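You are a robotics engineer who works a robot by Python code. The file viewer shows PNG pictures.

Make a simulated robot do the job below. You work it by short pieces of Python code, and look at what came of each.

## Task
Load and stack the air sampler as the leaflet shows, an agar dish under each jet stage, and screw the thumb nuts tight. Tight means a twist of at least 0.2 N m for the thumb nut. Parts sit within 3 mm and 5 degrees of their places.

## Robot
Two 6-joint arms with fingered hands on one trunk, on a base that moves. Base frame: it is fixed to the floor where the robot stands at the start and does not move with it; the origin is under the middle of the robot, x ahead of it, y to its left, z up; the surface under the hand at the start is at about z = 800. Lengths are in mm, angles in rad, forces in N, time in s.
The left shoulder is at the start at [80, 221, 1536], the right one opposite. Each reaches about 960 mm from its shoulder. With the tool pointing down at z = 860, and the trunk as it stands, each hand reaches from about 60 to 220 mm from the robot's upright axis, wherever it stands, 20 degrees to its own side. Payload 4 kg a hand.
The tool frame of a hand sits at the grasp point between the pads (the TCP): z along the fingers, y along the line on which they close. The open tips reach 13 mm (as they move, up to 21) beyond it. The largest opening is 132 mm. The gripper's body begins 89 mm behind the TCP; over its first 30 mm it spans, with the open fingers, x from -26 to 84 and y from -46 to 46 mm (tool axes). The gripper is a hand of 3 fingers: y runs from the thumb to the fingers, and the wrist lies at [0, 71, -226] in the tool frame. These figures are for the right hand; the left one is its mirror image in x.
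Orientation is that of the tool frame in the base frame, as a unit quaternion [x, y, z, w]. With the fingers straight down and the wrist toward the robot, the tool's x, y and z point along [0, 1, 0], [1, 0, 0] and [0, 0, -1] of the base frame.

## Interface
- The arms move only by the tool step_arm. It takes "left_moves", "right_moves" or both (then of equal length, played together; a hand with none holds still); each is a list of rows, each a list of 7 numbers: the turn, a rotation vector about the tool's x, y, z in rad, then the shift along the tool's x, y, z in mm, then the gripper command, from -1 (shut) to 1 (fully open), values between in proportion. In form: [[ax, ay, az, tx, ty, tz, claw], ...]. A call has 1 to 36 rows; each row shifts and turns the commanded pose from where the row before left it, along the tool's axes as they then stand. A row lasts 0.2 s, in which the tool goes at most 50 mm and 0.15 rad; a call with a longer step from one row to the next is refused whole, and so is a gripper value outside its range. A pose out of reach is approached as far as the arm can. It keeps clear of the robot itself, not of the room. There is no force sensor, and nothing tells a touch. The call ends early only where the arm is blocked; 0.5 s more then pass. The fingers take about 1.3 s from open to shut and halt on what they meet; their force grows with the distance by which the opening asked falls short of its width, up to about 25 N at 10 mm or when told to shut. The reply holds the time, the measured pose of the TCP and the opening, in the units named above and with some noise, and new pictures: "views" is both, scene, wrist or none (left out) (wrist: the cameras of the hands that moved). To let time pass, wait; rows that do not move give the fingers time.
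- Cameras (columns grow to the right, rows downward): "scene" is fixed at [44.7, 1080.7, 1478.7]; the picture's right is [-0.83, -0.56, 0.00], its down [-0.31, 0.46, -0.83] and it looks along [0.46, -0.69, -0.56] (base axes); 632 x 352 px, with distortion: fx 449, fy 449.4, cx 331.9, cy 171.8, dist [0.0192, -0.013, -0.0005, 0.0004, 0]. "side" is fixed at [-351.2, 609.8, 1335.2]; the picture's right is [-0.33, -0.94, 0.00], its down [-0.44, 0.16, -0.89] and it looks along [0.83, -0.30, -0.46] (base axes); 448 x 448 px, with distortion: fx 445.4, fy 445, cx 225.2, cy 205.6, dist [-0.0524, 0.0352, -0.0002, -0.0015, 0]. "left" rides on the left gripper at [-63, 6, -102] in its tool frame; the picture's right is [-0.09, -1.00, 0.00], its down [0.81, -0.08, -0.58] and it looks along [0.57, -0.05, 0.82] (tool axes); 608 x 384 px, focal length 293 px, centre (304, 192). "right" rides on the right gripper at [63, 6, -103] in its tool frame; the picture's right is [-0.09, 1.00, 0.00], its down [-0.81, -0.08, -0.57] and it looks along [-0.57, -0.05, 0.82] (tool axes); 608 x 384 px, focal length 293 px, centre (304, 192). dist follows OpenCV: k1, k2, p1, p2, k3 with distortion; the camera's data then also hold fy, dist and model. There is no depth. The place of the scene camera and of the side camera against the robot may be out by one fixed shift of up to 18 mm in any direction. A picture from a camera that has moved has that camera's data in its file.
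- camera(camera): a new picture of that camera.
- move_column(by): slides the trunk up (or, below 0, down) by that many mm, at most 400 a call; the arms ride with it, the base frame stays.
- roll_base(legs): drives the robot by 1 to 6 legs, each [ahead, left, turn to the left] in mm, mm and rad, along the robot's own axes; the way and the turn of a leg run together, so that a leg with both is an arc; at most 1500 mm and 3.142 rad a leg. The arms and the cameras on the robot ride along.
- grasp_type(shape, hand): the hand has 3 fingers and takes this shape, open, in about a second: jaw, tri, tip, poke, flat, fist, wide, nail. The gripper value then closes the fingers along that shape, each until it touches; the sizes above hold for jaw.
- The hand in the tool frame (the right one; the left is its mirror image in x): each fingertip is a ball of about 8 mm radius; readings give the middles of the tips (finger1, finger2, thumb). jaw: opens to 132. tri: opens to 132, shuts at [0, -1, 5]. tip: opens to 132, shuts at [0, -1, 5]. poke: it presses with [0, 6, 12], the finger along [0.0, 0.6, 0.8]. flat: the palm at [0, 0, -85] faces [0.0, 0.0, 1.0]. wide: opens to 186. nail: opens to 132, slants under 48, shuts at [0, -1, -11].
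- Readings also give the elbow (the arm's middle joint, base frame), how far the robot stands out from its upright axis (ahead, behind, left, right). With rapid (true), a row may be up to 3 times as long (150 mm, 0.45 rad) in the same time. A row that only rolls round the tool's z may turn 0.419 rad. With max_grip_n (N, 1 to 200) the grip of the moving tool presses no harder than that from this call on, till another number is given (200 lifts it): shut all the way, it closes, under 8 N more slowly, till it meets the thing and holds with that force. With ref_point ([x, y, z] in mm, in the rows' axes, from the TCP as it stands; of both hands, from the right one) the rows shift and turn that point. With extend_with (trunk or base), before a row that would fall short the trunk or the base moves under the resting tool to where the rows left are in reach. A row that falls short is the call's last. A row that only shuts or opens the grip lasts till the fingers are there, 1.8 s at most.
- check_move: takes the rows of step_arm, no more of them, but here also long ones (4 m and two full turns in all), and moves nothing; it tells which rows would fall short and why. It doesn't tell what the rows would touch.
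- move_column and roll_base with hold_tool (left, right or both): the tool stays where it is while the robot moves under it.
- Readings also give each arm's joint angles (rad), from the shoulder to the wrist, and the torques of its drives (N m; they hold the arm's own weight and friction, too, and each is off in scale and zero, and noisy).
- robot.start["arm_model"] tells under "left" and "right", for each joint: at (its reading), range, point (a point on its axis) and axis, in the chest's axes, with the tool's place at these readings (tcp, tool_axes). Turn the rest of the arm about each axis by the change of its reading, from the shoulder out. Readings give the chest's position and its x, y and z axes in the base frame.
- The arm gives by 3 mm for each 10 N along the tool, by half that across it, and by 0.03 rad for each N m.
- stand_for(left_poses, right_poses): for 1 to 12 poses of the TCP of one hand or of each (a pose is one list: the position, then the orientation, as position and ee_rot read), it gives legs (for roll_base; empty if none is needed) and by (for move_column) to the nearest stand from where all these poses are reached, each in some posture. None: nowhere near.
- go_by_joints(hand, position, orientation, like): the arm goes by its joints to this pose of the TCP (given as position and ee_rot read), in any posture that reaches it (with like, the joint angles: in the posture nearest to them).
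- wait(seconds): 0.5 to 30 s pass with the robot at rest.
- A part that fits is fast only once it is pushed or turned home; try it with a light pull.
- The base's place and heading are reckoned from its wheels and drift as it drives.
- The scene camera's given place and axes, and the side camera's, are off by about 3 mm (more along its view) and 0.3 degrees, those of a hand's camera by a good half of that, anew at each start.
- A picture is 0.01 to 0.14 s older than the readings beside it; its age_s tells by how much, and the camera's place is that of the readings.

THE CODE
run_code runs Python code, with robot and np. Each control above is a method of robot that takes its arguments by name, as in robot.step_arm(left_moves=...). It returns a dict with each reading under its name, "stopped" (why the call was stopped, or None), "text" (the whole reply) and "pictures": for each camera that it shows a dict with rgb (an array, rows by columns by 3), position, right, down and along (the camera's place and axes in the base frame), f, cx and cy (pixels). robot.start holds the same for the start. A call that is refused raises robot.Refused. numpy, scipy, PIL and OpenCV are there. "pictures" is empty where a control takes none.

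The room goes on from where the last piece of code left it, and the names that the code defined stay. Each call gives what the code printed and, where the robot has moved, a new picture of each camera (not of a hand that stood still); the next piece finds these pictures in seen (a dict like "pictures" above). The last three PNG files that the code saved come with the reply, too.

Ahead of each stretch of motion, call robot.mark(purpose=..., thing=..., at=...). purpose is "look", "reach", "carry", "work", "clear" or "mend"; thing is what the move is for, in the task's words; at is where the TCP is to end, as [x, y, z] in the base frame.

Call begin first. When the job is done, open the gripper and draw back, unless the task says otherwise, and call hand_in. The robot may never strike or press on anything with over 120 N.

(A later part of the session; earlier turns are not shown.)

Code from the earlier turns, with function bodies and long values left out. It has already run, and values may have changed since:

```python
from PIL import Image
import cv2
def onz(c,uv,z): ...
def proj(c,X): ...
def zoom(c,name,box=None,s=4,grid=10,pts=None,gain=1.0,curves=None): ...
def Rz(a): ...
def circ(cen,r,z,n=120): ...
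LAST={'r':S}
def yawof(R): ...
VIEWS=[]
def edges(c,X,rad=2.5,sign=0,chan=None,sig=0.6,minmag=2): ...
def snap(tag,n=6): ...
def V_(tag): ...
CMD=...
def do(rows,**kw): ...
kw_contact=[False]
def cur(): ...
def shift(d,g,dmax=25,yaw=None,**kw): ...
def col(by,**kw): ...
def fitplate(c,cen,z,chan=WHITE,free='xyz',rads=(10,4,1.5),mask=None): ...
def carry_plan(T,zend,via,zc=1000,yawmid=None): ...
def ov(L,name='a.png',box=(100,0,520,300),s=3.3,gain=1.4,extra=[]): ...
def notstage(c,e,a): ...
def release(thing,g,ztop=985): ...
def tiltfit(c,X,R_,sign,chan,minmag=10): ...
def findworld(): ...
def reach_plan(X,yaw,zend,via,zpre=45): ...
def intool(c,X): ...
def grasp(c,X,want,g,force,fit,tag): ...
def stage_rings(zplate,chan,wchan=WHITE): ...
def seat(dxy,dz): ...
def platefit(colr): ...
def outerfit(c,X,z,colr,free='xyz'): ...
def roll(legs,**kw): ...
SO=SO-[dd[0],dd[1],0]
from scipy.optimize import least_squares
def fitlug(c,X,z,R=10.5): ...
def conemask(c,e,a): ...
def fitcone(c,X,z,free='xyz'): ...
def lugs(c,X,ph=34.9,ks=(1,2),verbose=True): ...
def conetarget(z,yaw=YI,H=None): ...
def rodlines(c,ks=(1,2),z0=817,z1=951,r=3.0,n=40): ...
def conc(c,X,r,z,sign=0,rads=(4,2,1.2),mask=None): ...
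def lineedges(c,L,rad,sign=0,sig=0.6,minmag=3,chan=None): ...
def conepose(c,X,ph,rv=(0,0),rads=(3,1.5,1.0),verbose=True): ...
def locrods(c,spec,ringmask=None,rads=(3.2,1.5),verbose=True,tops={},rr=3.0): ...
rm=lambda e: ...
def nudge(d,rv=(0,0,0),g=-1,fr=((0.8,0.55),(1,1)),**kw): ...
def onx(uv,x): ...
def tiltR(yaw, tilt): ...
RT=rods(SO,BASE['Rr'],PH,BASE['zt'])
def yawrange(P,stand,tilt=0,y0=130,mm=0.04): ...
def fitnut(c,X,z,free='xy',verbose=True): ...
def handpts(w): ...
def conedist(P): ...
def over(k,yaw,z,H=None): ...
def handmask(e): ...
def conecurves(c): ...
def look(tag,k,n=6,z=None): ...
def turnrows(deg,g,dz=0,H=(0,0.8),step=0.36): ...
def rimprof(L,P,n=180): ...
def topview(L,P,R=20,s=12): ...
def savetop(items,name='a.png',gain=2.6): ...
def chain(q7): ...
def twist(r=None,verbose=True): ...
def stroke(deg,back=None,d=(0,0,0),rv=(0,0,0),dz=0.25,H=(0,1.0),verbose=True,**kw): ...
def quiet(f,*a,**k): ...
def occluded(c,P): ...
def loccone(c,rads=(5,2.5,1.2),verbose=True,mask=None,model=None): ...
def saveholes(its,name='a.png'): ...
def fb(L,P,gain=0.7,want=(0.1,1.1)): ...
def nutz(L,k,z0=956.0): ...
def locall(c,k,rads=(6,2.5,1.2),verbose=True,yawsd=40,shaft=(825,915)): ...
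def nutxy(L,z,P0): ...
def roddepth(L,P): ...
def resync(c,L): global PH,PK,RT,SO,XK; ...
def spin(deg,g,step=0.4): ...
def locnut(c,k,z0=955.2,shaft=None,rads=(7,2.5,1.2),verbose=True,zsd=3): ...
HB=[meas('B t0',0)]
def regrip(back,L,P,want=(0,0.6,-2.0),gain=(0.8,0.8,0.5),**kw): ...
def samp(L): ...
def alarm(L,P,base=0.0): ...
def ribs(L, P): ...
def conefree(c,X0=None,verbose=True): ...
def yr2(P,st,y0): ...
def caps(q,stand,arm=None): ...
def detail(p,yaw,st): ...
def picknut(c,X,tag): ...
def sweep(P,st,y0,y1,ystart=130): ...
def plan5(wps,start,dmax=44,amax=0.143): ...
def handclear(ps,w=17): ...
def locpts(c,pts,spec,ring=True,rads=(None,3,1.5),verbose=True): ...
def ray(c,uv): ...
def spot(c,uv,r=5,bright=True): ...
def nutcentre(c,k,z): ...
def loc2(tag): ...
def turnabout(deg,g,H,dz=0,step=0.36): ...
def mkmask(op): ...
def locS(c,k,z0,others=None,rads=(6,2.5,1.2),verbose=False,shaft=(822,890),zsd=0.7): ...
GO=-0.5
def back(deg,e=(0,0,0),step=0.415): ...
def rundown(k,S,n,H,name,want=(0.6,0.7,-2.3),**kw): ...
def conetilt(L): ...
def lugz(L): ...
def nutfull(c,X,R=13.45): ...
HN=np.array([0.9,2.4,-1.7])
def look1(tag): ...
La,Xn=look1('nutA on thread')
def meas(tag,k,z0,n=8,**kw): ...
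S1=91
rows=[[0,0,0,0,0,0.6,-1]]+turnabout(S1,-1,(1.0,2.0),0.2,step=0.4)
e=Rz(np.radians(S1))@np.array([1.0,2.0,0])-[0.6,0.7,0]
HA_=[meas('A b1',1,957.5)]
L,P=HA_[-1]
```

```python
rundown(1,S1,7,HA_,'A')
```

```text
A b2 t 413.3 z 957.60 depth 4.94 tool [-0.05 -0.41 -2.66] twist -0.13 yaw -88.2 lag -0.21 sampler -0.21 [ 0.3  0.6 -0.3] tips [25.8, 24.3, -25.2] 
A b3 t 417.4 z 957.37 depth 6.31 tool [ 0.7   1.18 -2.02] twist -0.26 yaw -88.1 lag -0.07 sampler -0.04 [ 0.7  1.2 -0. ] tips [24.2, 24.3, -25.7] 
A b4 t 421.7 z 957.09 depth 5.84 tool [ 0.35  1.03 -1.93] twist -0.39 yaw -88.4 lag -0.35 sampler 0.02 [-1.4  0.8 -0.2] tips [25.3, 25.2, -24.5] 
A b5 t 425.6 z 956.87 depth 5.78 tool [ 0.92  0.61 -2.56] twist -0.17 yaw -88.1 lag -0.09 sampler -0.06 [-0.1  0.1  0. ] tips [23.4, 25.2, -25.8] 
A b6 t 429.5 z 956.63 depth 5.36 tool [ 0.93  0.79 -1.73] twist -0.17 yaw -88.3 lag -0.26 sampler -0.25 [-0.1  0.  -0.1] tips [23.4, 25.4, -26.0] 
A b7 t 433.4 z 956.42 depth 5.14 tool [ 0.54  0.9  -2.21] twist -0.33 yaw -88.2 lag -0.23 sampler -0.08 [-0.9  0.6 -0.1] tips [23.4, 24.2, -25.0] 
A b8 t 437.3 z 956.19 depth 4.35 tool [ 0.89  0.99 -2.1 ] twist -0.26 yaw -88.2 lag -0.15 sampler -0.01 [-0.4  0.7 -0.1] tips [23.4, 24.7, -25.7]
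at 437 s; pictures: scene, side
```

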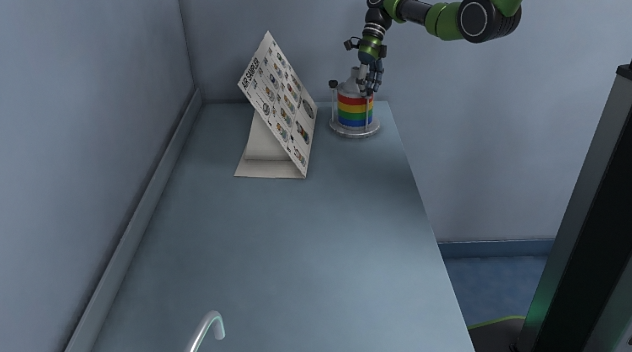

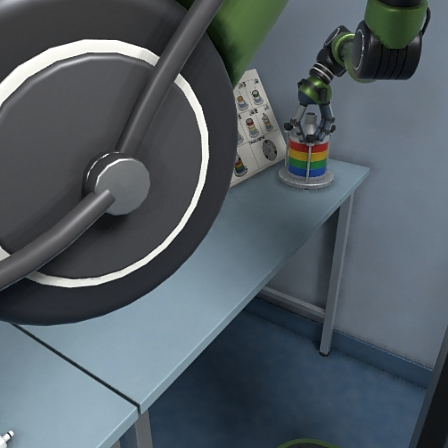

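```python
rundown(1,S1,7,HA_,'A')
savetop(HA_[-3:],gain=1.8)
for L,P in HA_[-4:]: conefree(L['c'])
```

```text
A b9 t 441.1 z 956.00 depth 4.47 tool [ 0.38 -0.02 -1.78] twist -0.20 yaw -88.0 lag -0.00 sampler 0.02 [0.2 0.9 0.3] tips [23.4, 24.8, -26.4] 
A b10 t 445.2 z 955.72 depth 5.59 tool [ 0.41  0.41 -1.72] twist -0.28 yaw -88.0 lag 0.00 sampler -0.05 [-0.5  1.1  0.7] tips [24.4, 24.6, -24.8] 
A b11 t 449.0 z 955.50 depth 3.99 tool [ 0.73  0.76 -1.63] twist -0.13 yaw -88.2 lag -0.21 sampler -0.22 [-0.2  1.4  0.5] tips [24.3, 24.6, -25.7] 
A b12 t 453.1 z 955.29 depth 3.78 tool [ 0.58  0.94 -2.05] twist -0.27 yaw -88.0 lag -0.01 sampler -0.08 [-0.6  0.9  0.4] tips [24.9, 24.4, -25.7] 
A b13 t 457.1 z 955.07 depth 3.45 tool [ 1.1   0.8  -1.44] twist -0.22 yaw -87.9 lag 0.07 sampler -0.16 [-0.1  1.2  0.5] tips [24.7, 24.4, -25.7] 
A b14 t 460.9 z 954.87 depth 3.10 tool [ 0.12  0.55 -2.16] twist -0.33 yaw -88.3 lag -0.32 sampler -0.07 [-0.3  0.5  0.4] tips [24.7, 24.4, -25.0] 
A b15 t 465.2 z 954.57 depth 3.08 tool [ 0.67  0.31 -1.42] twist -0.25 yaw -88.4 lag -0.38 sampler -0.18 [0.3 0.8 0.3] tips [24.7, 25.3, -25.0] 
A b12 cone [698.62  -9.96 937.14] normal mrad [ 3.5 -0.2] res 0.023 read tilt [1.2 2.9]
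A b13 cone [699.13  -9.73 937.31] normal mrad [ 2.7 -0.1] res 0.023 read tilt [-0.  -4.4]
A b14 cone [699.   -10.23 937.11] normal mrad [ 4.2 -0.5] res 0.023 read tilt [1.2 2.1]
A b15 cone [699.57 -10.1  937.15] normal mrad [ 3.  -0.6] res 0.022 read tilt [1.8 3.9]
at 465 s; pictures: scene, side, a.png
```

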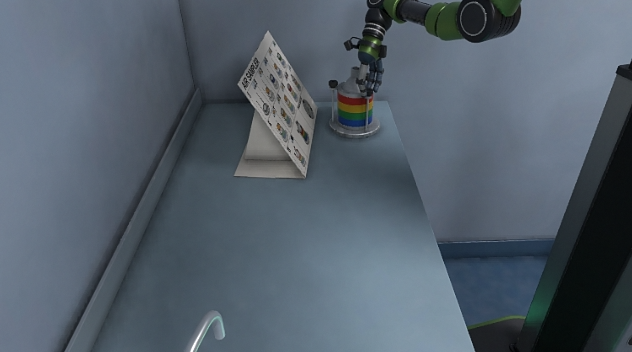

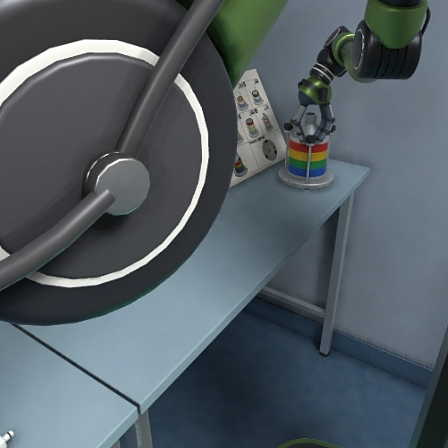

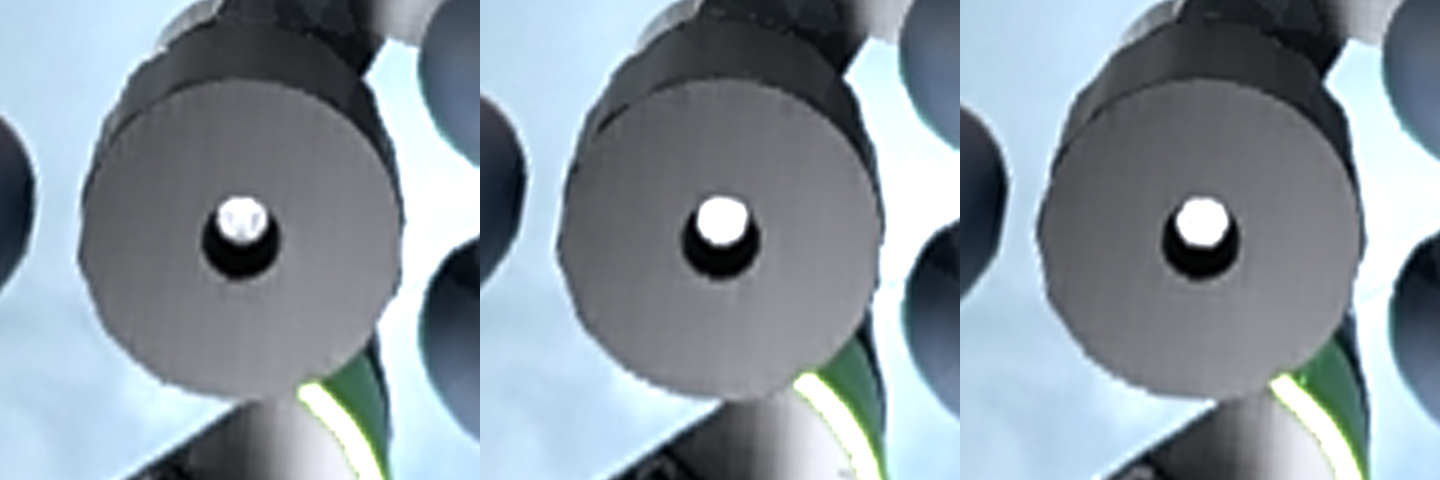

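```python
r=robot.camera(camera='right');print([k for k in r.keys()])
r2=robot.camera(camera='right');print(r.get('right_joint torques'),r2.get('right_joint torques'),r.get('time'),r2.get('time'))
import re
def isfree(v):
    t=v['tag']
    if re.match(r'[AC] b\d+$',t) or t in('B back1','B back','B open2','B pre'): return True
    if t.startswith('B ') or t.startswith('C s'): return False
    return not any(s in t for s in ('seat','gripped','tip3','stroke','rods','lifted','at N','beside','high','tops','back at','thread')) or t in ('at N2','nutC lifted','high over nutC')
free=[v for v in VIEWS if 'tq' in v and isfree(v)];print(len(free))
Aw=np.array([(chain(v['q'])[2].T@chain(v['q'])[0][4:].T).T for v in free]);Tq=np.array([v['tq'][4:] for v in free])
TQM=[]
for j in range(3):
    X=np.c_[Aw[:,j,0],Aw[:,j,1],np.ones(len(free))] if j<2 else np.ones((len(free),1))
    w=np.linalg.lstsq(X,Tq[:,j],rcond=None)[0];r=Tq[:,j]-X@w;TQM.append(w);print(j,w.round(3),r.std().round(3))
tw=lambda v:twist({'right_joint angles':v['q'],'right_joint torques':v['tq']},False)
for pat in (r'A b\d+$',r'C b\d+$',r'B s\d+$',r'B (t2|u0|u2|u4|v1)$',r'B (t1|t3|u1|u3|v0|v2)$','C s1'):
    a=np.array([tw(v) for v in VIEWS if re.match(pat,v['tag'])]);print(pat,len(a),a.mean().round(3),a.std().round(3))
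```

```text
['stopped', 'text', 'taken', 'pictures']
None None None None
89
0 [0.483 0.037 0.06 ] 0.086
1 [ 0.537 -0.063 -0.041] 0.111
2 [0.058] 0.066
A b\d+$ 15 -0.024 0.075
C b\d+$ 21 -0.022 0.066
B s\d+$ 10 0.125 0.064
B (t2|u0|u2|u4|v1)$ 5 0.13 0.021
B (t1|t3|u1|u3|v0|v2)$ 6 0.064 0.062
C s1 1 0.06 0.0
at 465 s; pictures: none, as the robot has not moved
```

```python
def ribphase(L,P,show=False):
    """rib phase (deg, 0..25.7) in the hand's frame from the disc's lower silhouette and its two sides"""
    z=P[2]-11.0;Q=circ(P,13.7,z,360);e,ok=edges(L,Q,2.2,sign=1,minmag=3,sig=0.5);D=(onz(L,e,z)-P)@L['tR']
    a=np.degrees(np.arctan2(D[:,1],D[:,0]));r=np.hypot(D[:,0],D[:,1]);m=ok&(a>-68)&(a<8)&(abs(r-13.7)<0.7)
    a,r=a[m],r[m];k=np.radians(a*14);X=np.c_[np.cos(k),np.sin(k),np.ones(len(a)),a/50]
    s=least_squares(lambda w:X@w-r,[0,0,13.7,0],loss='cauchy',f_scale=0.1);w=s.x
    return round(float(np.degrees(np.arctan2(w[1],w[0]))/14%(360/14)),1),round(float(np.hypot(w[0],w[1])),2)
print([ribphase(*h) for h in HA_[-6:]],91%(360/14))
print([ribphase(*h) for h in HB[-7:]])
rundown(1,S1,1,HA_,'A',want=(0.8,0.7,-2.3));print(ribphase(*HA_[-1]));conefree(HA_[-1][0]['c'])
```

```text
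[(9.2, 0.12), (13.8, 0.3), (24.5, 0.2), (3.9, 0.12), (7.2, 0.1), (12.9, 0.13)] 13.857142857142854
[(16.2, 0.17), (17.0, 0.19), (2.0, 0.19), (1.7, 0.18), (11.5, 0.18), (12.2, 0.18), (15.1, 0.16)]
A b16 t 469.5 z 954.41 depth 2.51 tool [ 0.62  1.59 -1.76] twist 0.06 yaw -88.2 lag -0.17 sampler -0.10 [ 0.3  1.3 -0. ] tips [24.7, 25.3, -25.7] 
(0.3, 0.18)
A b16 cone [699.55  -9.58 936.85] normal mrad [2.9 0.7] res 0.022 read tilt [ 4.2 -3.7]
at 469 s; pictures: scene, side
```

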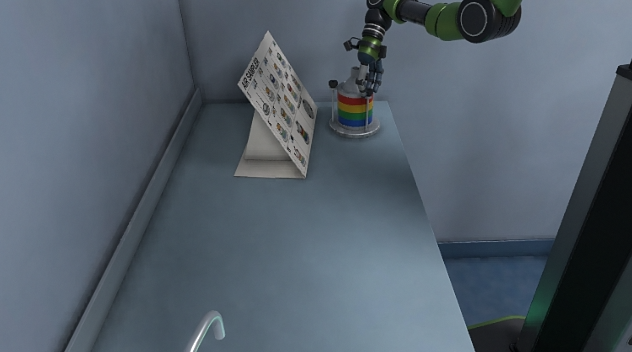

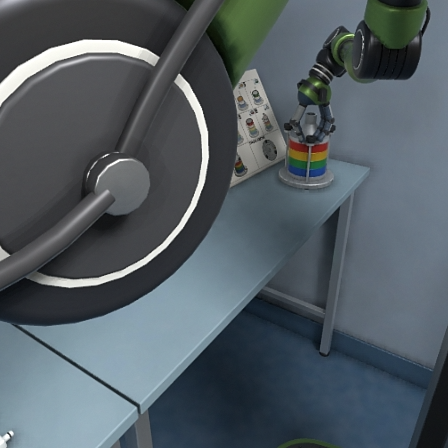

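```python
HM=mkmask(False)
def tmeas(tag,k,z0=954.2,**kw):
    L,P=meas(tag,k,z0,**kw);r=LAST['r'];print('     ribs',ribphase(L,P),'tq',np.array(r['right_joint torques'])[[0,1,3,4,5,6]],'tipsx',np.array(r['right_fingertips'])[:,0]);return L,P
def tstop(L,P,lim=0.36):
    r=LAST['r'];t=np.array(r['right_fingertips'])
    return twist(r,False)>lim or abs(samp(L))>0.8 or t[1,1]-t[0,1]>4.5 or abs(intool(L,P)[0])>2.0 or r['stopped']
L,P=HA_[-1];e=intool(L,P)-[0.7,0.7,-2.3]
quiet(do,[[0,0,0,*map(float,e),GO],[0,0,0,0,0,0,-1]],views='none',max_grip_n=20)
TA_=[tmeas('A t0',1)]
for i in range(4):
    quiet(do,spin(20,-1,0.18),views='none');TA_.append(tmeas('A t%d'%(i+1),1))
    if tstop(*TA_[-1],0.28): break
savetop(TA_[-3:],gain=1.8)
```

```text
A t0 t 471.6 z 954.33 depth 2.84 tool [ 1.34  0.09 -3.01] twist 0.12 yaw -88.3 lag -0.30 sampler -0.22 [-0.4  1.6 -0.2] tips [15.2, 14.5, -17.9] 
     ribs (0.0, 0.16) tq [-0.28 14.06  7.09  0.61 -0.43  0.22] tipsx [ 12.1 -11.4  -0.5]
A t1 t 472.4 z 954.36 depth 2.67 tool [ 1.38  0.17 -2.88] twist 0.15 yaw -108.2 lag -0.20 sampler -0.46 [-0.2  2.  -0.8] tips [15.2, 14.5, -17.9] 
     ribs (25.0, 0.21) tq [-0.35 12.04  7.13  0.87 -0.27  0.26] tipsx [ 12.1 -11.4  -0.5]
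A t2 t 473.3 z 954.44 depth 2.60 tool [ 1.44  0.15 -2.88] twist 0.29 yaw -128.2 lag -0.16 sampler -0.25 [-0.6  0.7 -0.1] tips [15.2, 14.5, -19.6] 
     ribs (23.5, 0.09) tq [-0.38 11.01  7.8   0.71 -0.15  0.44] tipsx [ 12.1 -11.4  -0.5]
at 473 s; pictures: scene, right, side, a.png
```

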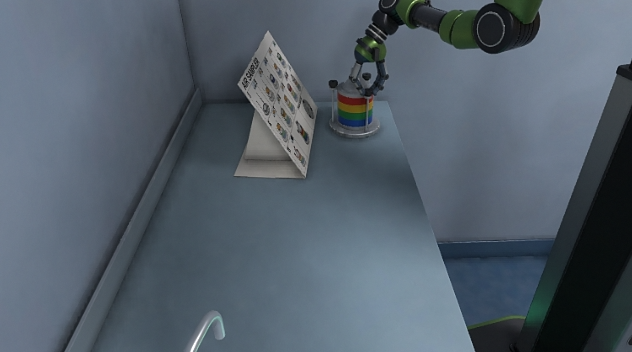

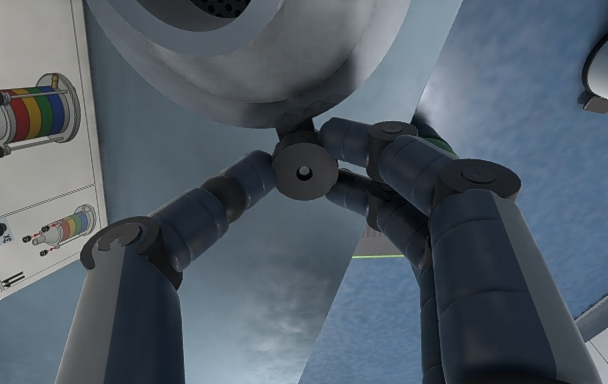

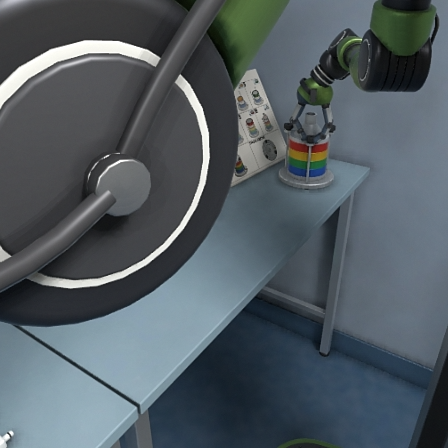

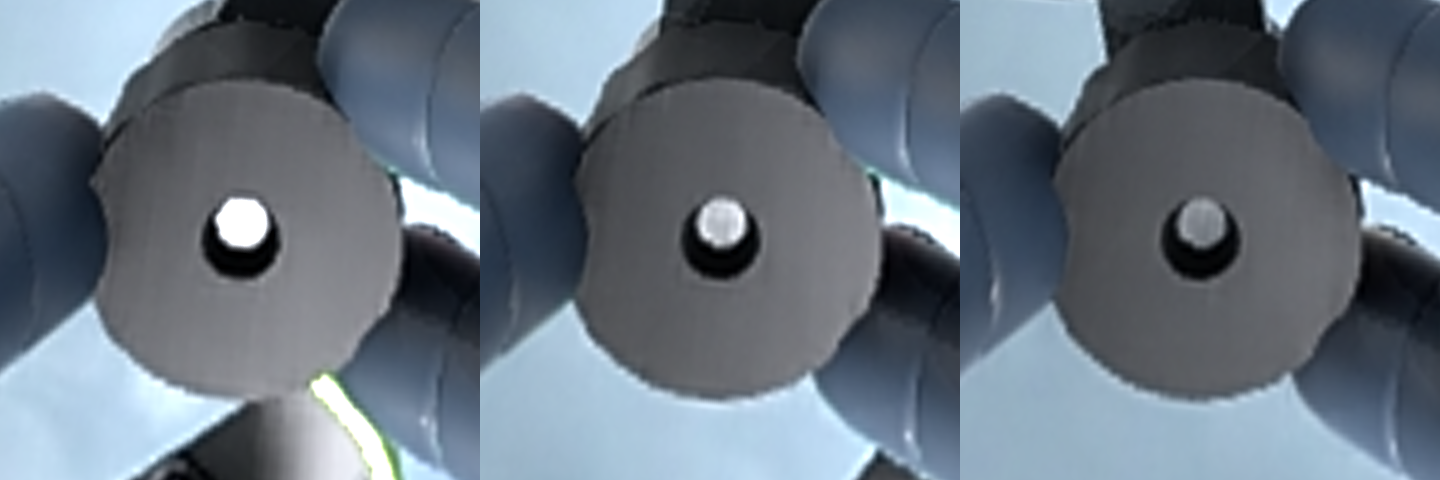

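```python
for i in range(3):
    quiet(do,spin(15,-1,0.14),views='none');TA_.append(tmeas('A t%d'%len(TA_),1))
    if tstop(*TA_[-1],0.40): break
savetop(TA_[-3:],gain=1.8)
```

```text
A t3 t 474.2 z 954.55 depth 2.46 tool [ 1.67  0.11 -2.98] twist 0.10 yaw -143.0 lag 0.02 sampler -0.14 [-1.3  1.3 -0.8] tips [15.2, 14.5, -19.6] 
     ribs (1.1, 0.14) tq [-1.18  9.71  7.87  0.94 -0.12  0.33] tipsx [ 12.1 -11.4  -0.5]
A t4 t 475.1 z 954.57 depth 2.68 tool [ 1.71  0.09 -2.78] twist 0.14 yaw -157.8 lag 0.19 sampler -0.03 [-0.3  0.4 -1. ] tips [15.2, 14.5, -19.6] 
     ribs (22.1, 0.52) tq [-0.98 10.3   9.2   0.87  0.03  0.39] tipsx [ 12.1 -11.4  -0.5]
A t5 t 476.1 z 954.14 depth 2.42 tool [ 1.52  0.02 -2.66] twist 0.06 yaw -173.0 lag 0.05 sampler -0.11 [-1.3  0.3 -0.6] tips [15.2, 14.5, -19.6] 
     ribs (4.3, 0.15) tq [-1.24  9.71  7.69  0.51  0.04  0.26] tipsx [ 12.1 -11.4  -0.5]
at 476 s; pictures: scene, right, side, a.png
```

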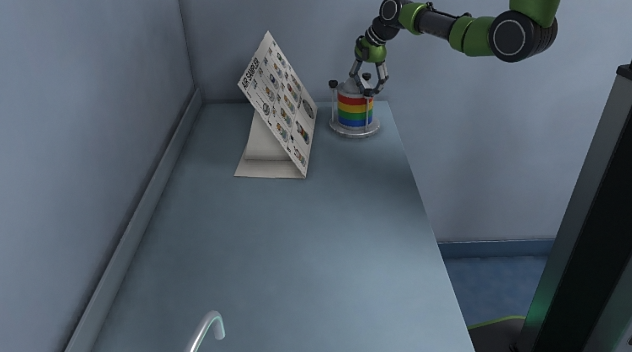

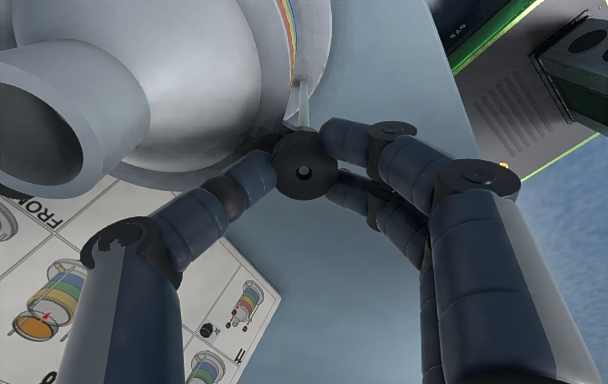

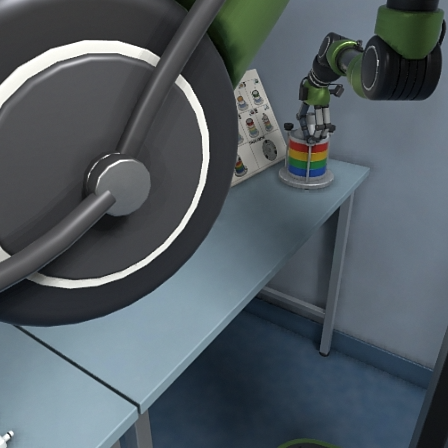

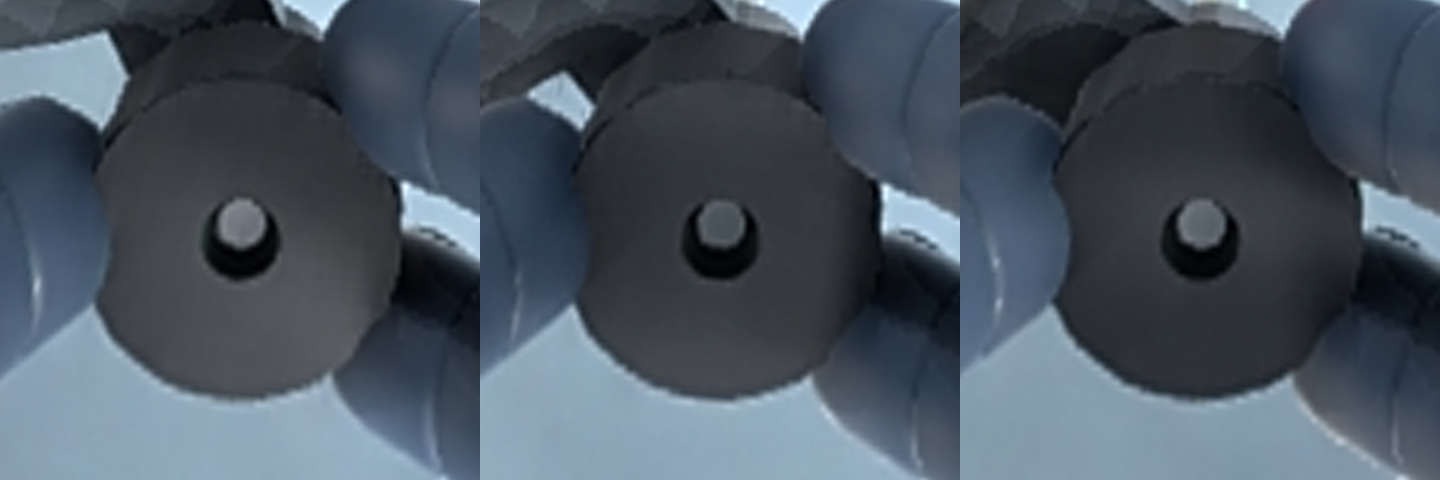

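```python
def regrip2(k,name,H,deg,force,want=(0.8,0.7,-2.3),z0=954.0):
    global HM
    L,P=H[-1];e=Rz(np.radians(deg))@(intool(L,P)-[0,0,want[2]])-[want[0],want[1],0]
    rows=back(deg,e*0.8);rows=rows[:1]+[[0,0,0,0,0,0,GO]]+rows[1:]
    quiet(do,rows,views='none');HM=mkmask(True)
    L,P=tmeas('%s o%d'%(name,len(H)),k,z0);H.append((L,P));HM=mkmask(False)
    e=intool(L,P)-want;pre=[[0,0,0,*map(float,e),GO]] if np.hypot(e[0],e[1])>0.9 else []
    return pre+[[0,0,0,0,0,0,-1]]
pre=regrip2(1,'A',TA_,85,18)
for i in range(4):
    quiet(do,(pre if i==0 else [])+spin(21,-1,0.19),views='none',max_grip_n=18);TA_.append(tmeas('A t%d'%len(TA_),1,954.0))
    if tstop(*TA_[-1],0.33): break
savetop(TA_[-3:],gain=1.8)
```

```text
A o6 t 478.8 z 954.32 depth 2.64 tool [ 2.36 -0.   -1.4 ] twist -0.07 yaw -88.2 lag -0.17 sampler -0.07 [-0.4  0.7 -0.4] tips [24.9, 24.6, -24.5] 
     ribs (7.2, 0.15) tq [-0.06 14.48  5.84  0.43 -0.32  0.02] tipsx [ 12.5 -11.3  -0.4]
A t7 t 481.1 z 954.29 depth 2.24 tool [ 1.02  0.71 -2.73] twist 0.07 yaw -109.1 lag -0.09 sampler -0.14 [ 0.   0.1 -0.3] tips [14.9, 16.6, -17.6] 
     ribs (6.5, 0.16) tq [-0.25 12.98  7.8   0.26  0.09  0.05] tipsx [ 12.9 -11.9  -0.1]
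A t8 t 481.9 z 954.33 depth 2.44 tool [ 0.97  0.77 -2.63] twist 0.10 yaw -129.9 lag 0.12 sampler -0.24 [ 0.7  0.2 -0.2] tips [14.9, 16.6, -17.6] 
     ribs (6.7, 0.19) tq [ 0.2  12.38  8.76  0.27  0.32  0.02] tipsx [ 12.9 -11.9  -0.1]
A t9 t 483.1 z 954.33 depth 2.45 tool [ 1.11  0.86 -2.67] twist 0.26 yaw -151.2 lag -0.14 sampler -0.14 [ 0.3 -0.5 -1.1] tips [14.9, 16.6, -17.6] 
     ribs (22.1, 0.19) tq [-0.92  9.63  8.87  0.59  0.07  0.39] tipsx [ 12.9 -11.9  -0.1]
A t10 t 484.1 z 954.07 depth 2.38 tool [ 1.03  0.98 -2.45] twist 0.26 yaw -171.8 lag 0.22 sampler -0.12 [-0.5 -0.2 -0.3] tips [14.9, 16.6, -17.6] 
     ribs (24.9, 0.07) tq [-1.24  9.21  8.21  0.83  0.28  0.49] tipsx [ 12.9 -11.9  -0.1]
at 484 s; pictures: scene, side, a.png
```

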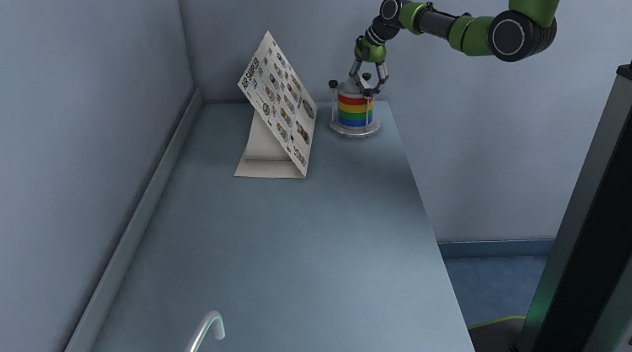

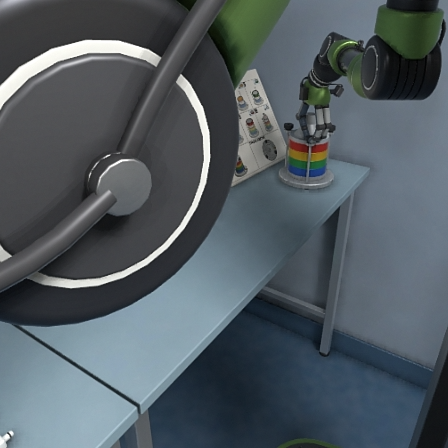

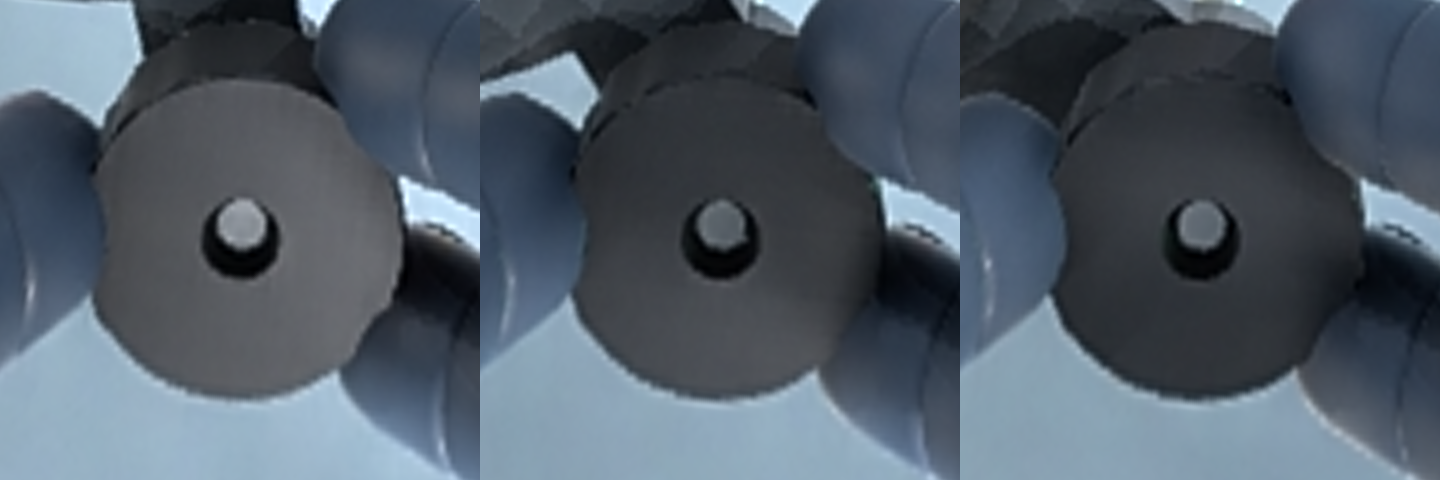

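```python
def avgtwist(n=3):
    t=[twist(LAST['r'],False)]
    for i in range(n):
        LAST['r']=robot.wait(seconds=0.5);t.append(twist(LAST['r'],False))
    print('twists',np.round(t,2),'mean %.2f'%np.mean(t));return np.mean(t)
avgtwist()
for L,P in TA_: conefree(L['c'])
```

```text
twists [0.26 0.07 0.18 0.08] mean 0.15
A t0 cone [698.81  -9.33 936.77] normal mrad [ 1.3 -0.7] res 0.023 read tilt [ 1.9 -4.1]
A t1 cone [698.96  -9.22 936.21] normal mrad [-1.1 -1.7] res 0.024 read tilt [0.3 1.9]
A t2 cone [698.68 -10.3  936.92] normal mrad [-0.2 -0.1] res 0.026 read tilt [-3.8 -1. ]
A t3 cone [697.99  -9.58 936.33] normal mrad [-1.6 -0.5] res 0.023 read tilt [-0.4  1.7]
A t4 cone [699.09 -10.41 936.11] normal mrad [-1.3  0.8] res 0.024 read tilt [-5.1  1. ]
A t5 cone [698.16 -10.65 936.42] normal mrad [-1.5  0.4] res 0.027 read tilt [-0.4 -2.7]
A o6 cone [698.9  -10.06 936.47] normal mrad [2.6 0.6] res 0.023 read tilt [ 1.  -1.8]
A t7 cone [699.31 -10.73 936.6 ] normal mrad [1.1 0.1] res 0.026 read tilt [-3.8 -2.8]
A t8 cone [699.96 -10.79 936.96] normal mrad [-2.   0.2] res 0.025 read tilt [-3.4 -1.2]
A t9 cone [699.65 -11.45 936.13] normal mrad [-2.5  1.4] res 0.025 read tilt [-1.4  1.3]
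A t10 cone [698.91 -11.2  936.86] normal mrad [-3.1  3. ] res 0.028 read tilt [0.4 2.6]
at 486 s; pictures: scene, side
```

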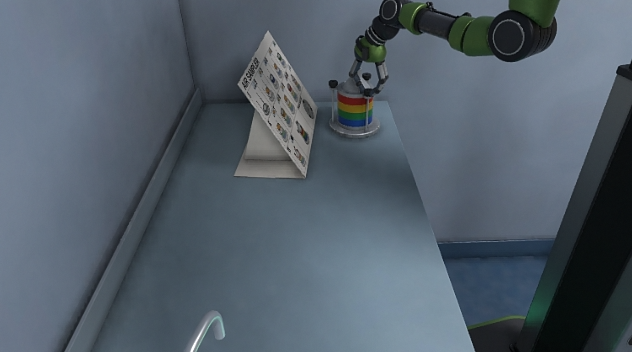

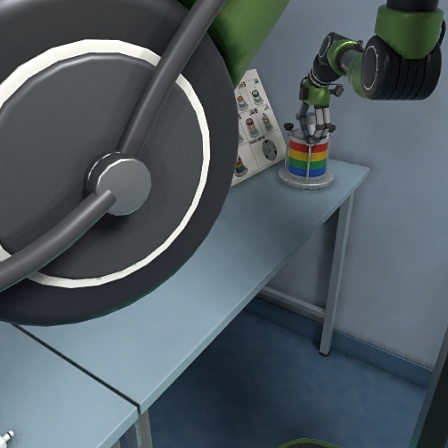

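```python
pre=regrip2(1,'A',TA_,84,18)
for i in range(4):
    quiet(do,(pre if i==0 else [])+spin(21,-1,0.19),views='none',max_grip_n=18);TA_.append(tmeas('A t%d'%len(TA_),1,954.0));conefree(TA_[-1][0]['c'])
    if tstop(*TA_[-1],0.36): break
savetop(TA_[-3:],gain=1.8)
```

```text
A o11 t 488.2 z 954.19 depth 2.40 tool [ 1.55  0.4  -1.41] twist 0.03 yaw -88.2 lag -0.23 sampler -0.11 [-0.6  1.1  0.2] tips [24.4, 24.2, -26.0] 
     ribs (8.0, 0.12) tq [-0.16 13.86  6.2   0.63 -0.26  0.07] tipsx [ 11.4 -12.2   0.7]
A t12 t 490.1 z 954.18 depth 2.42 tool [ 1.51  0.44 -1.55] twist 0.28 yaw -109.1 lag -0.11 sampler -0.18 [ 0.1  0.8 -1.1] tips [16.3, 15.7, -17.7] 
     ribs (23.2, 0.19) tq [ 0.43 12.58  8.01  0.39  0.13  0.25] tipsx [ 11.5 -12.5   0.5]
A t12 cone [699.52 -10.12 936.16] normal mrad [-3.8  1. ] res 0.024 read tilt [-0.7 -2.1]
A t13 t 491.1 z 954.18 depth 2.36 tool [ 1.56  0.44 -1.52] twist 0.38 yaw -130.2 lag -0.15 sampler -0.24 [ 0.4  0.6 -1. ] tips [15.3, 15.7, -17.7] 
     ribs (19.8, 0.17) tq [-0.39 10.39  7.58  0.48 -0.07  0.48] tipsx [ 11.7 -12.5   0.5]
A t13 cone [699.67 -10.48 936.32] normal mrad [-2.7  2.3] res 0.024 read tilt [ 2.2 -0.7]
at 491 s; pictures: scene, right, side, a.png
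```

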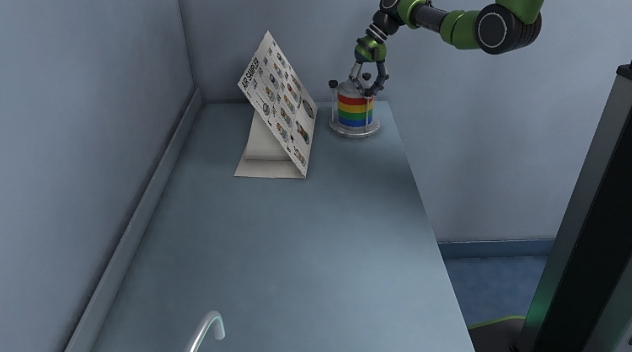

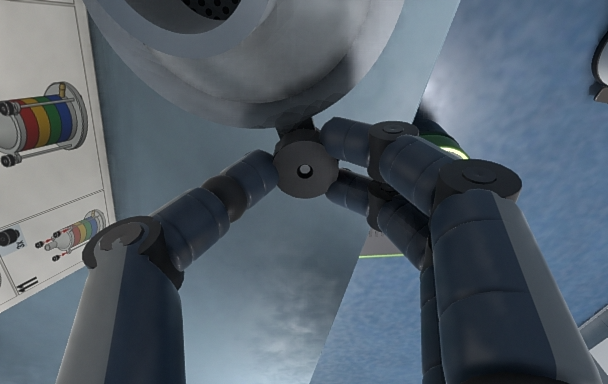

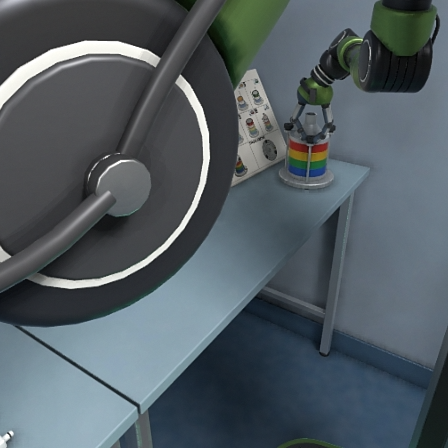

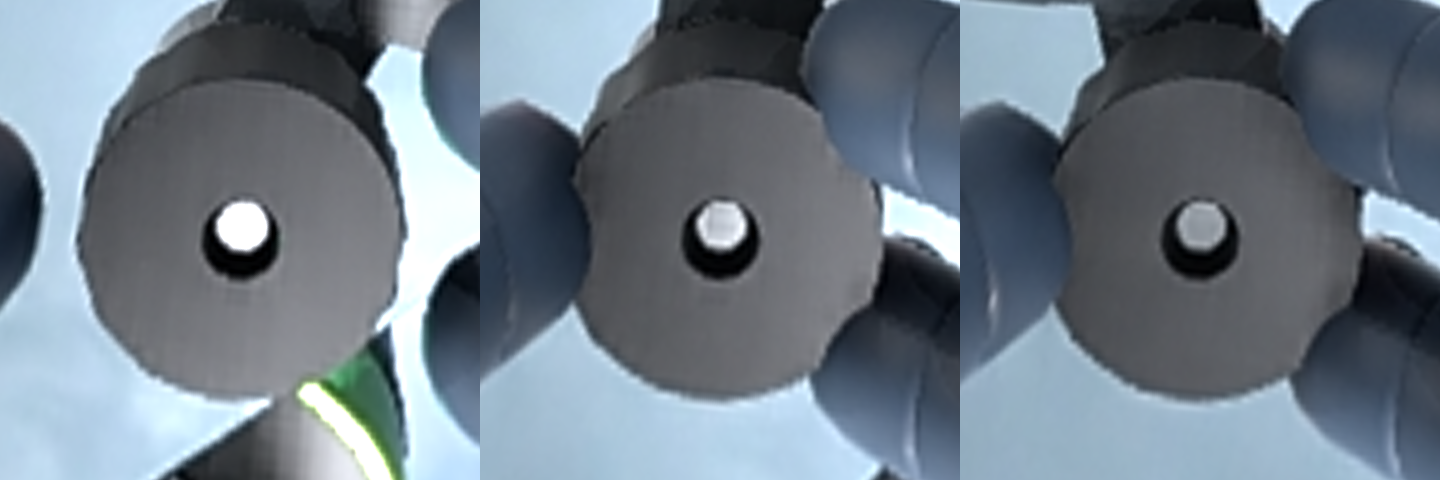

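```python
quiet(do,[[0,0,0,0,0,0,-1]]+spin(16,-1,0.14),views='none',max_grip_n=200);TA_.append(tmeas('A t%d'%len(TA_),1,954.0))
if not tstop(*TA_[-1],0.55):
    quiet(do,spin(16,-1,0.14),views='none');TA_.append(tmeas('A t%d'%len(TA_),1,954.0))
savetop(TA_[-3:],gain=2.4)
def ribplot(items,name='b.png'):
    im=np.full((130*len(items),1000,3),255,np.uint8)
    for i,(L,P) in enumerate(items):
        a,r=ribs(L,P)
        for x,y in zip(a,r): cv2.circle(im,(int((x+72)*10),int(130*i+65-(y-13.7)*70)),2,(0,0,0),-1)
        cv2.putText(im,L['tag'],(5,130*i+20),0,0.6,(255,0,0),1)
    for x in range(-70,20,10): cv2.line(im,((x+72)*10,0),((x+72)*10,im.shape[0]),(200,200,255),1)
    Image.fromarray(im).save(name)
ribplot(TA_[-9:])
```

```text
A t14 t 492.1 z 954.27 depth 2.50 tool [ 1.63  0.65 -1.81] twist 0.27 yaw -146.0 lag 0.02 sampler -0.19 [-0.4 -0.5 -0.6] tips [15.3, 15.1, -17.7] 
     ribs (20.5, 0.1) tq [-0.2  10.16  8.12  0.53  0.15  0.34] tipsx [ 11.7 -11.8   0.5]
A t15 t 493.0 z 954.12 depth 2.30 tool [ 1.7   0.51 -1.7 ] twist 0.28 yaw -161.8 lag 0.25 sampler -0.44 [-0.8 -0.4 -0.7] tips [15.3, 15.1, -17.7] 
     ribs (17.9, 0.51) tq [0.42 7.47 7.8  0.35 0.02 0.38] tipsx [ 11.7 -11.8   0.5]
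at 493 s; pictures: scene, right, side, a.png, b.png
```

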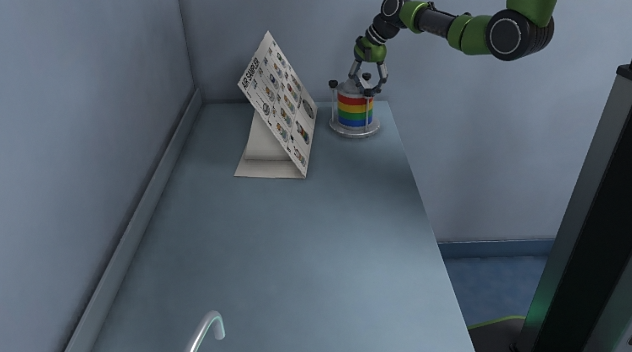

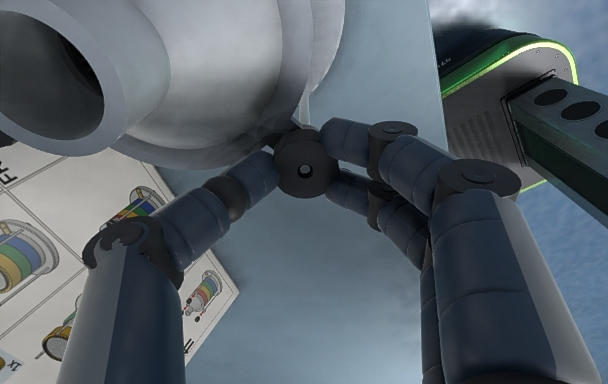

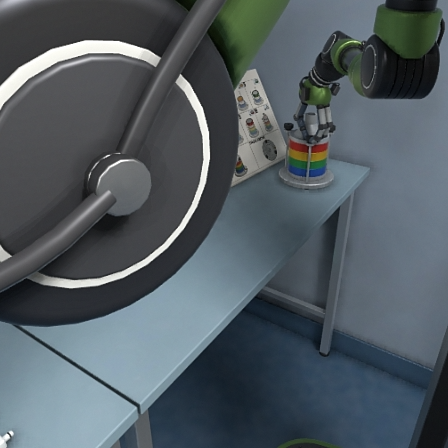

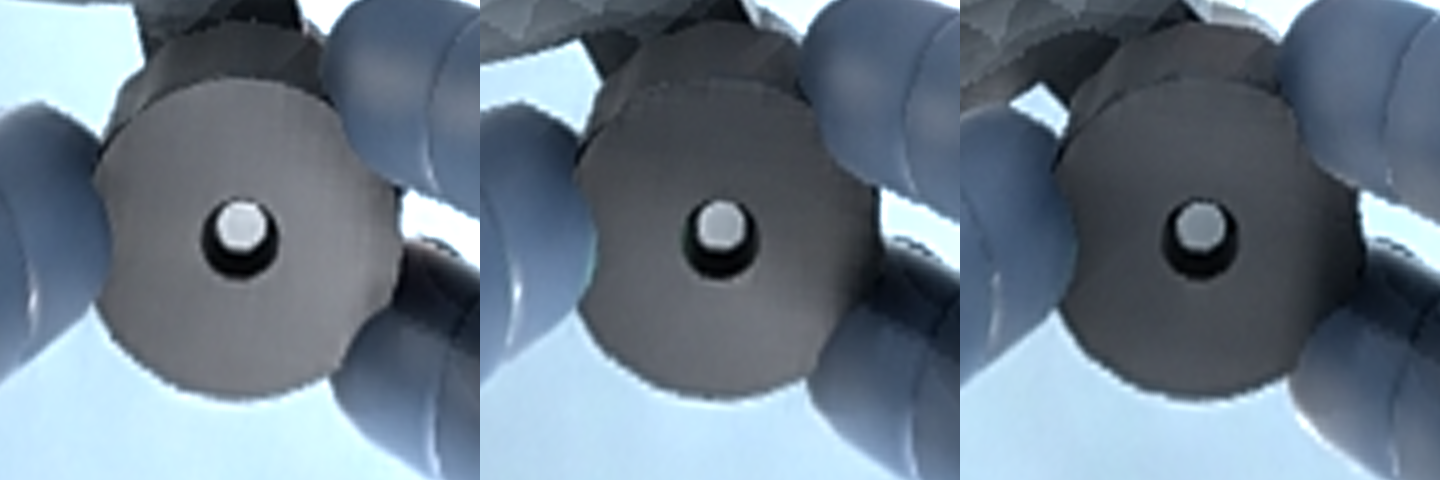

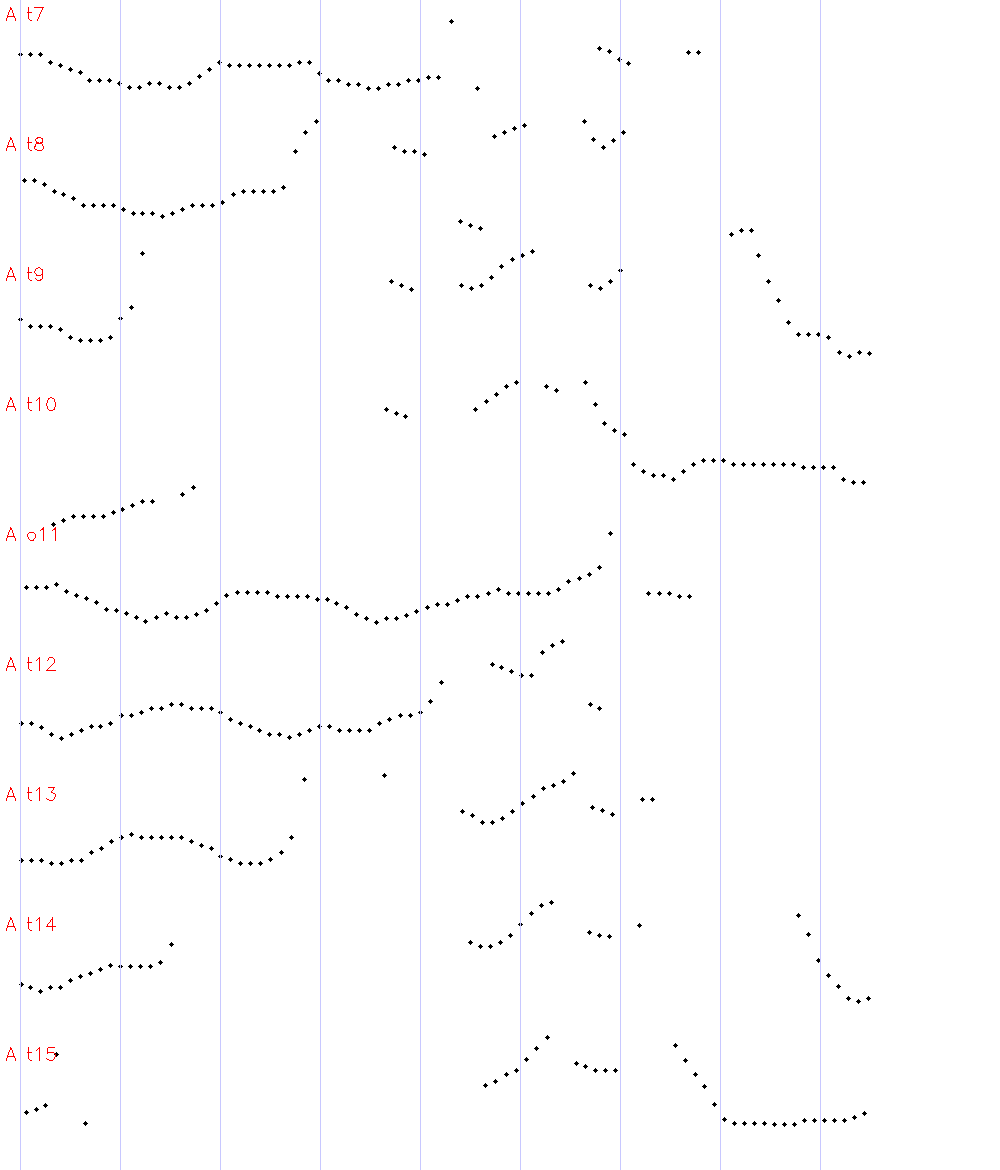

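```python
pre=regrip2(1,'A',TA_,74,25,want=(0.8,0.7,-2.6))
for i in range(4):
    quiet(do,(pre if i==0 else [])+spin(18,-1,0.16),views='none');TA_.append(tmeas('A t%d'%len(TA_),1,954.0));conefree(TA_[-1][0]['c'])
    if tstop(*TA_[-1],0.55): break
savetop(TA_[-3:],gain=2.4);ribplot(TA_[-5:])
```

```text
A o16 t 495.8 z 954.06 depth 1.94 tool [ 2.19  0.31 -2.07] twist 0.12 yaw -88.3 lag -0.29 sampler -0.27 [-1.   0.4 -0.7] tips [24.6, 24.4, -26.2] 
     ribs (15.2, 0.19) tq [-4.400e-01  1.403e+01  6.460e+00  4.100e-01  1.000e-02  9.000e-02] tipsx [ 12.2 -12.2  -0.3]
A t17 t 498.0 z 954.02 depth 2.07 tool [ 0.64  0.98 -3.64] twist 0.32 yaw -105.7 lag 0.30 sampler -0.21 [ 0.  -0.  -1.4] tips [15.1, 16.2, -16.6] 
     ribs (3.4, 0.18) tq [ 1.29 14.09  8.14  0.45  0.2   0.25] tipsx [ 12.8 -12.1  -0.2]
A t17 cone [699.42 -11.07 935.86] normal mrad [-4.9  1. ] res 0.020 read tilt [2.5 0.2]
A t18 t 499.1 z 954.04 depth 2.13 tool [ 0.66  0.98 -3.61] twist 0.20 yaw -123.4 lag 0.61 sampler -0.24 [-0.2  0.1 -1.2] tips [15.1, 16.2, -17.9] 
     ribs (23.5, 0.15) tq [ 1.54 11.53  7.96 -0.1   0.07  0.19] tipsx [ 12.8 -12.1  -0.2]
A t18 cone [699.11 -10.91 936.2 ] normal mrad [-5.8  0.3] res 0.023 read tilt [ 0.3 -2.8]
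A t19 t 500.0 z 954.12 depth 2.24 tool [-0.54  0.9  -3.39] twist 0.15 yaw -142.1 lag -0.10 sampler -0.32 [-0.2  0.  -0.5] tips [13.3, 16.7, -17.1] 
     ribs (12.3, 0.54) tq [-0.2   8.93  6.65  0.25 -0.69  0.47] tipsx [ 12.2 -11.1   0.3]
A t19 cone [699.05 -11.14 936.76] normal mrad [-3.6  2.4] res 0.024 read tilt [-0.9 -3. ]
A t20 t 500.9 z 954.09 depth 2.30 tool [-3.15  1.1  -3.34] twist 0.20 yaw -160.0 lag -0.03 sampler -1.22 [-1.6  1.7 -1. ] tips [10.3, 18.4, -17.1] 
     ribs (0.7, 1.55) tq [-1.58  7.21  7.4   0.88 -0.59  0.62] tipsx [ 12.6 -12.    0.3]
A t20 cone [697.16 -10.36 936.27] normal mrad [-3.2  2.1] res 0.028 read tilt [-0.8 -6.4]
at 501 s; pictures: scene, right, side, a.png, b.png
```

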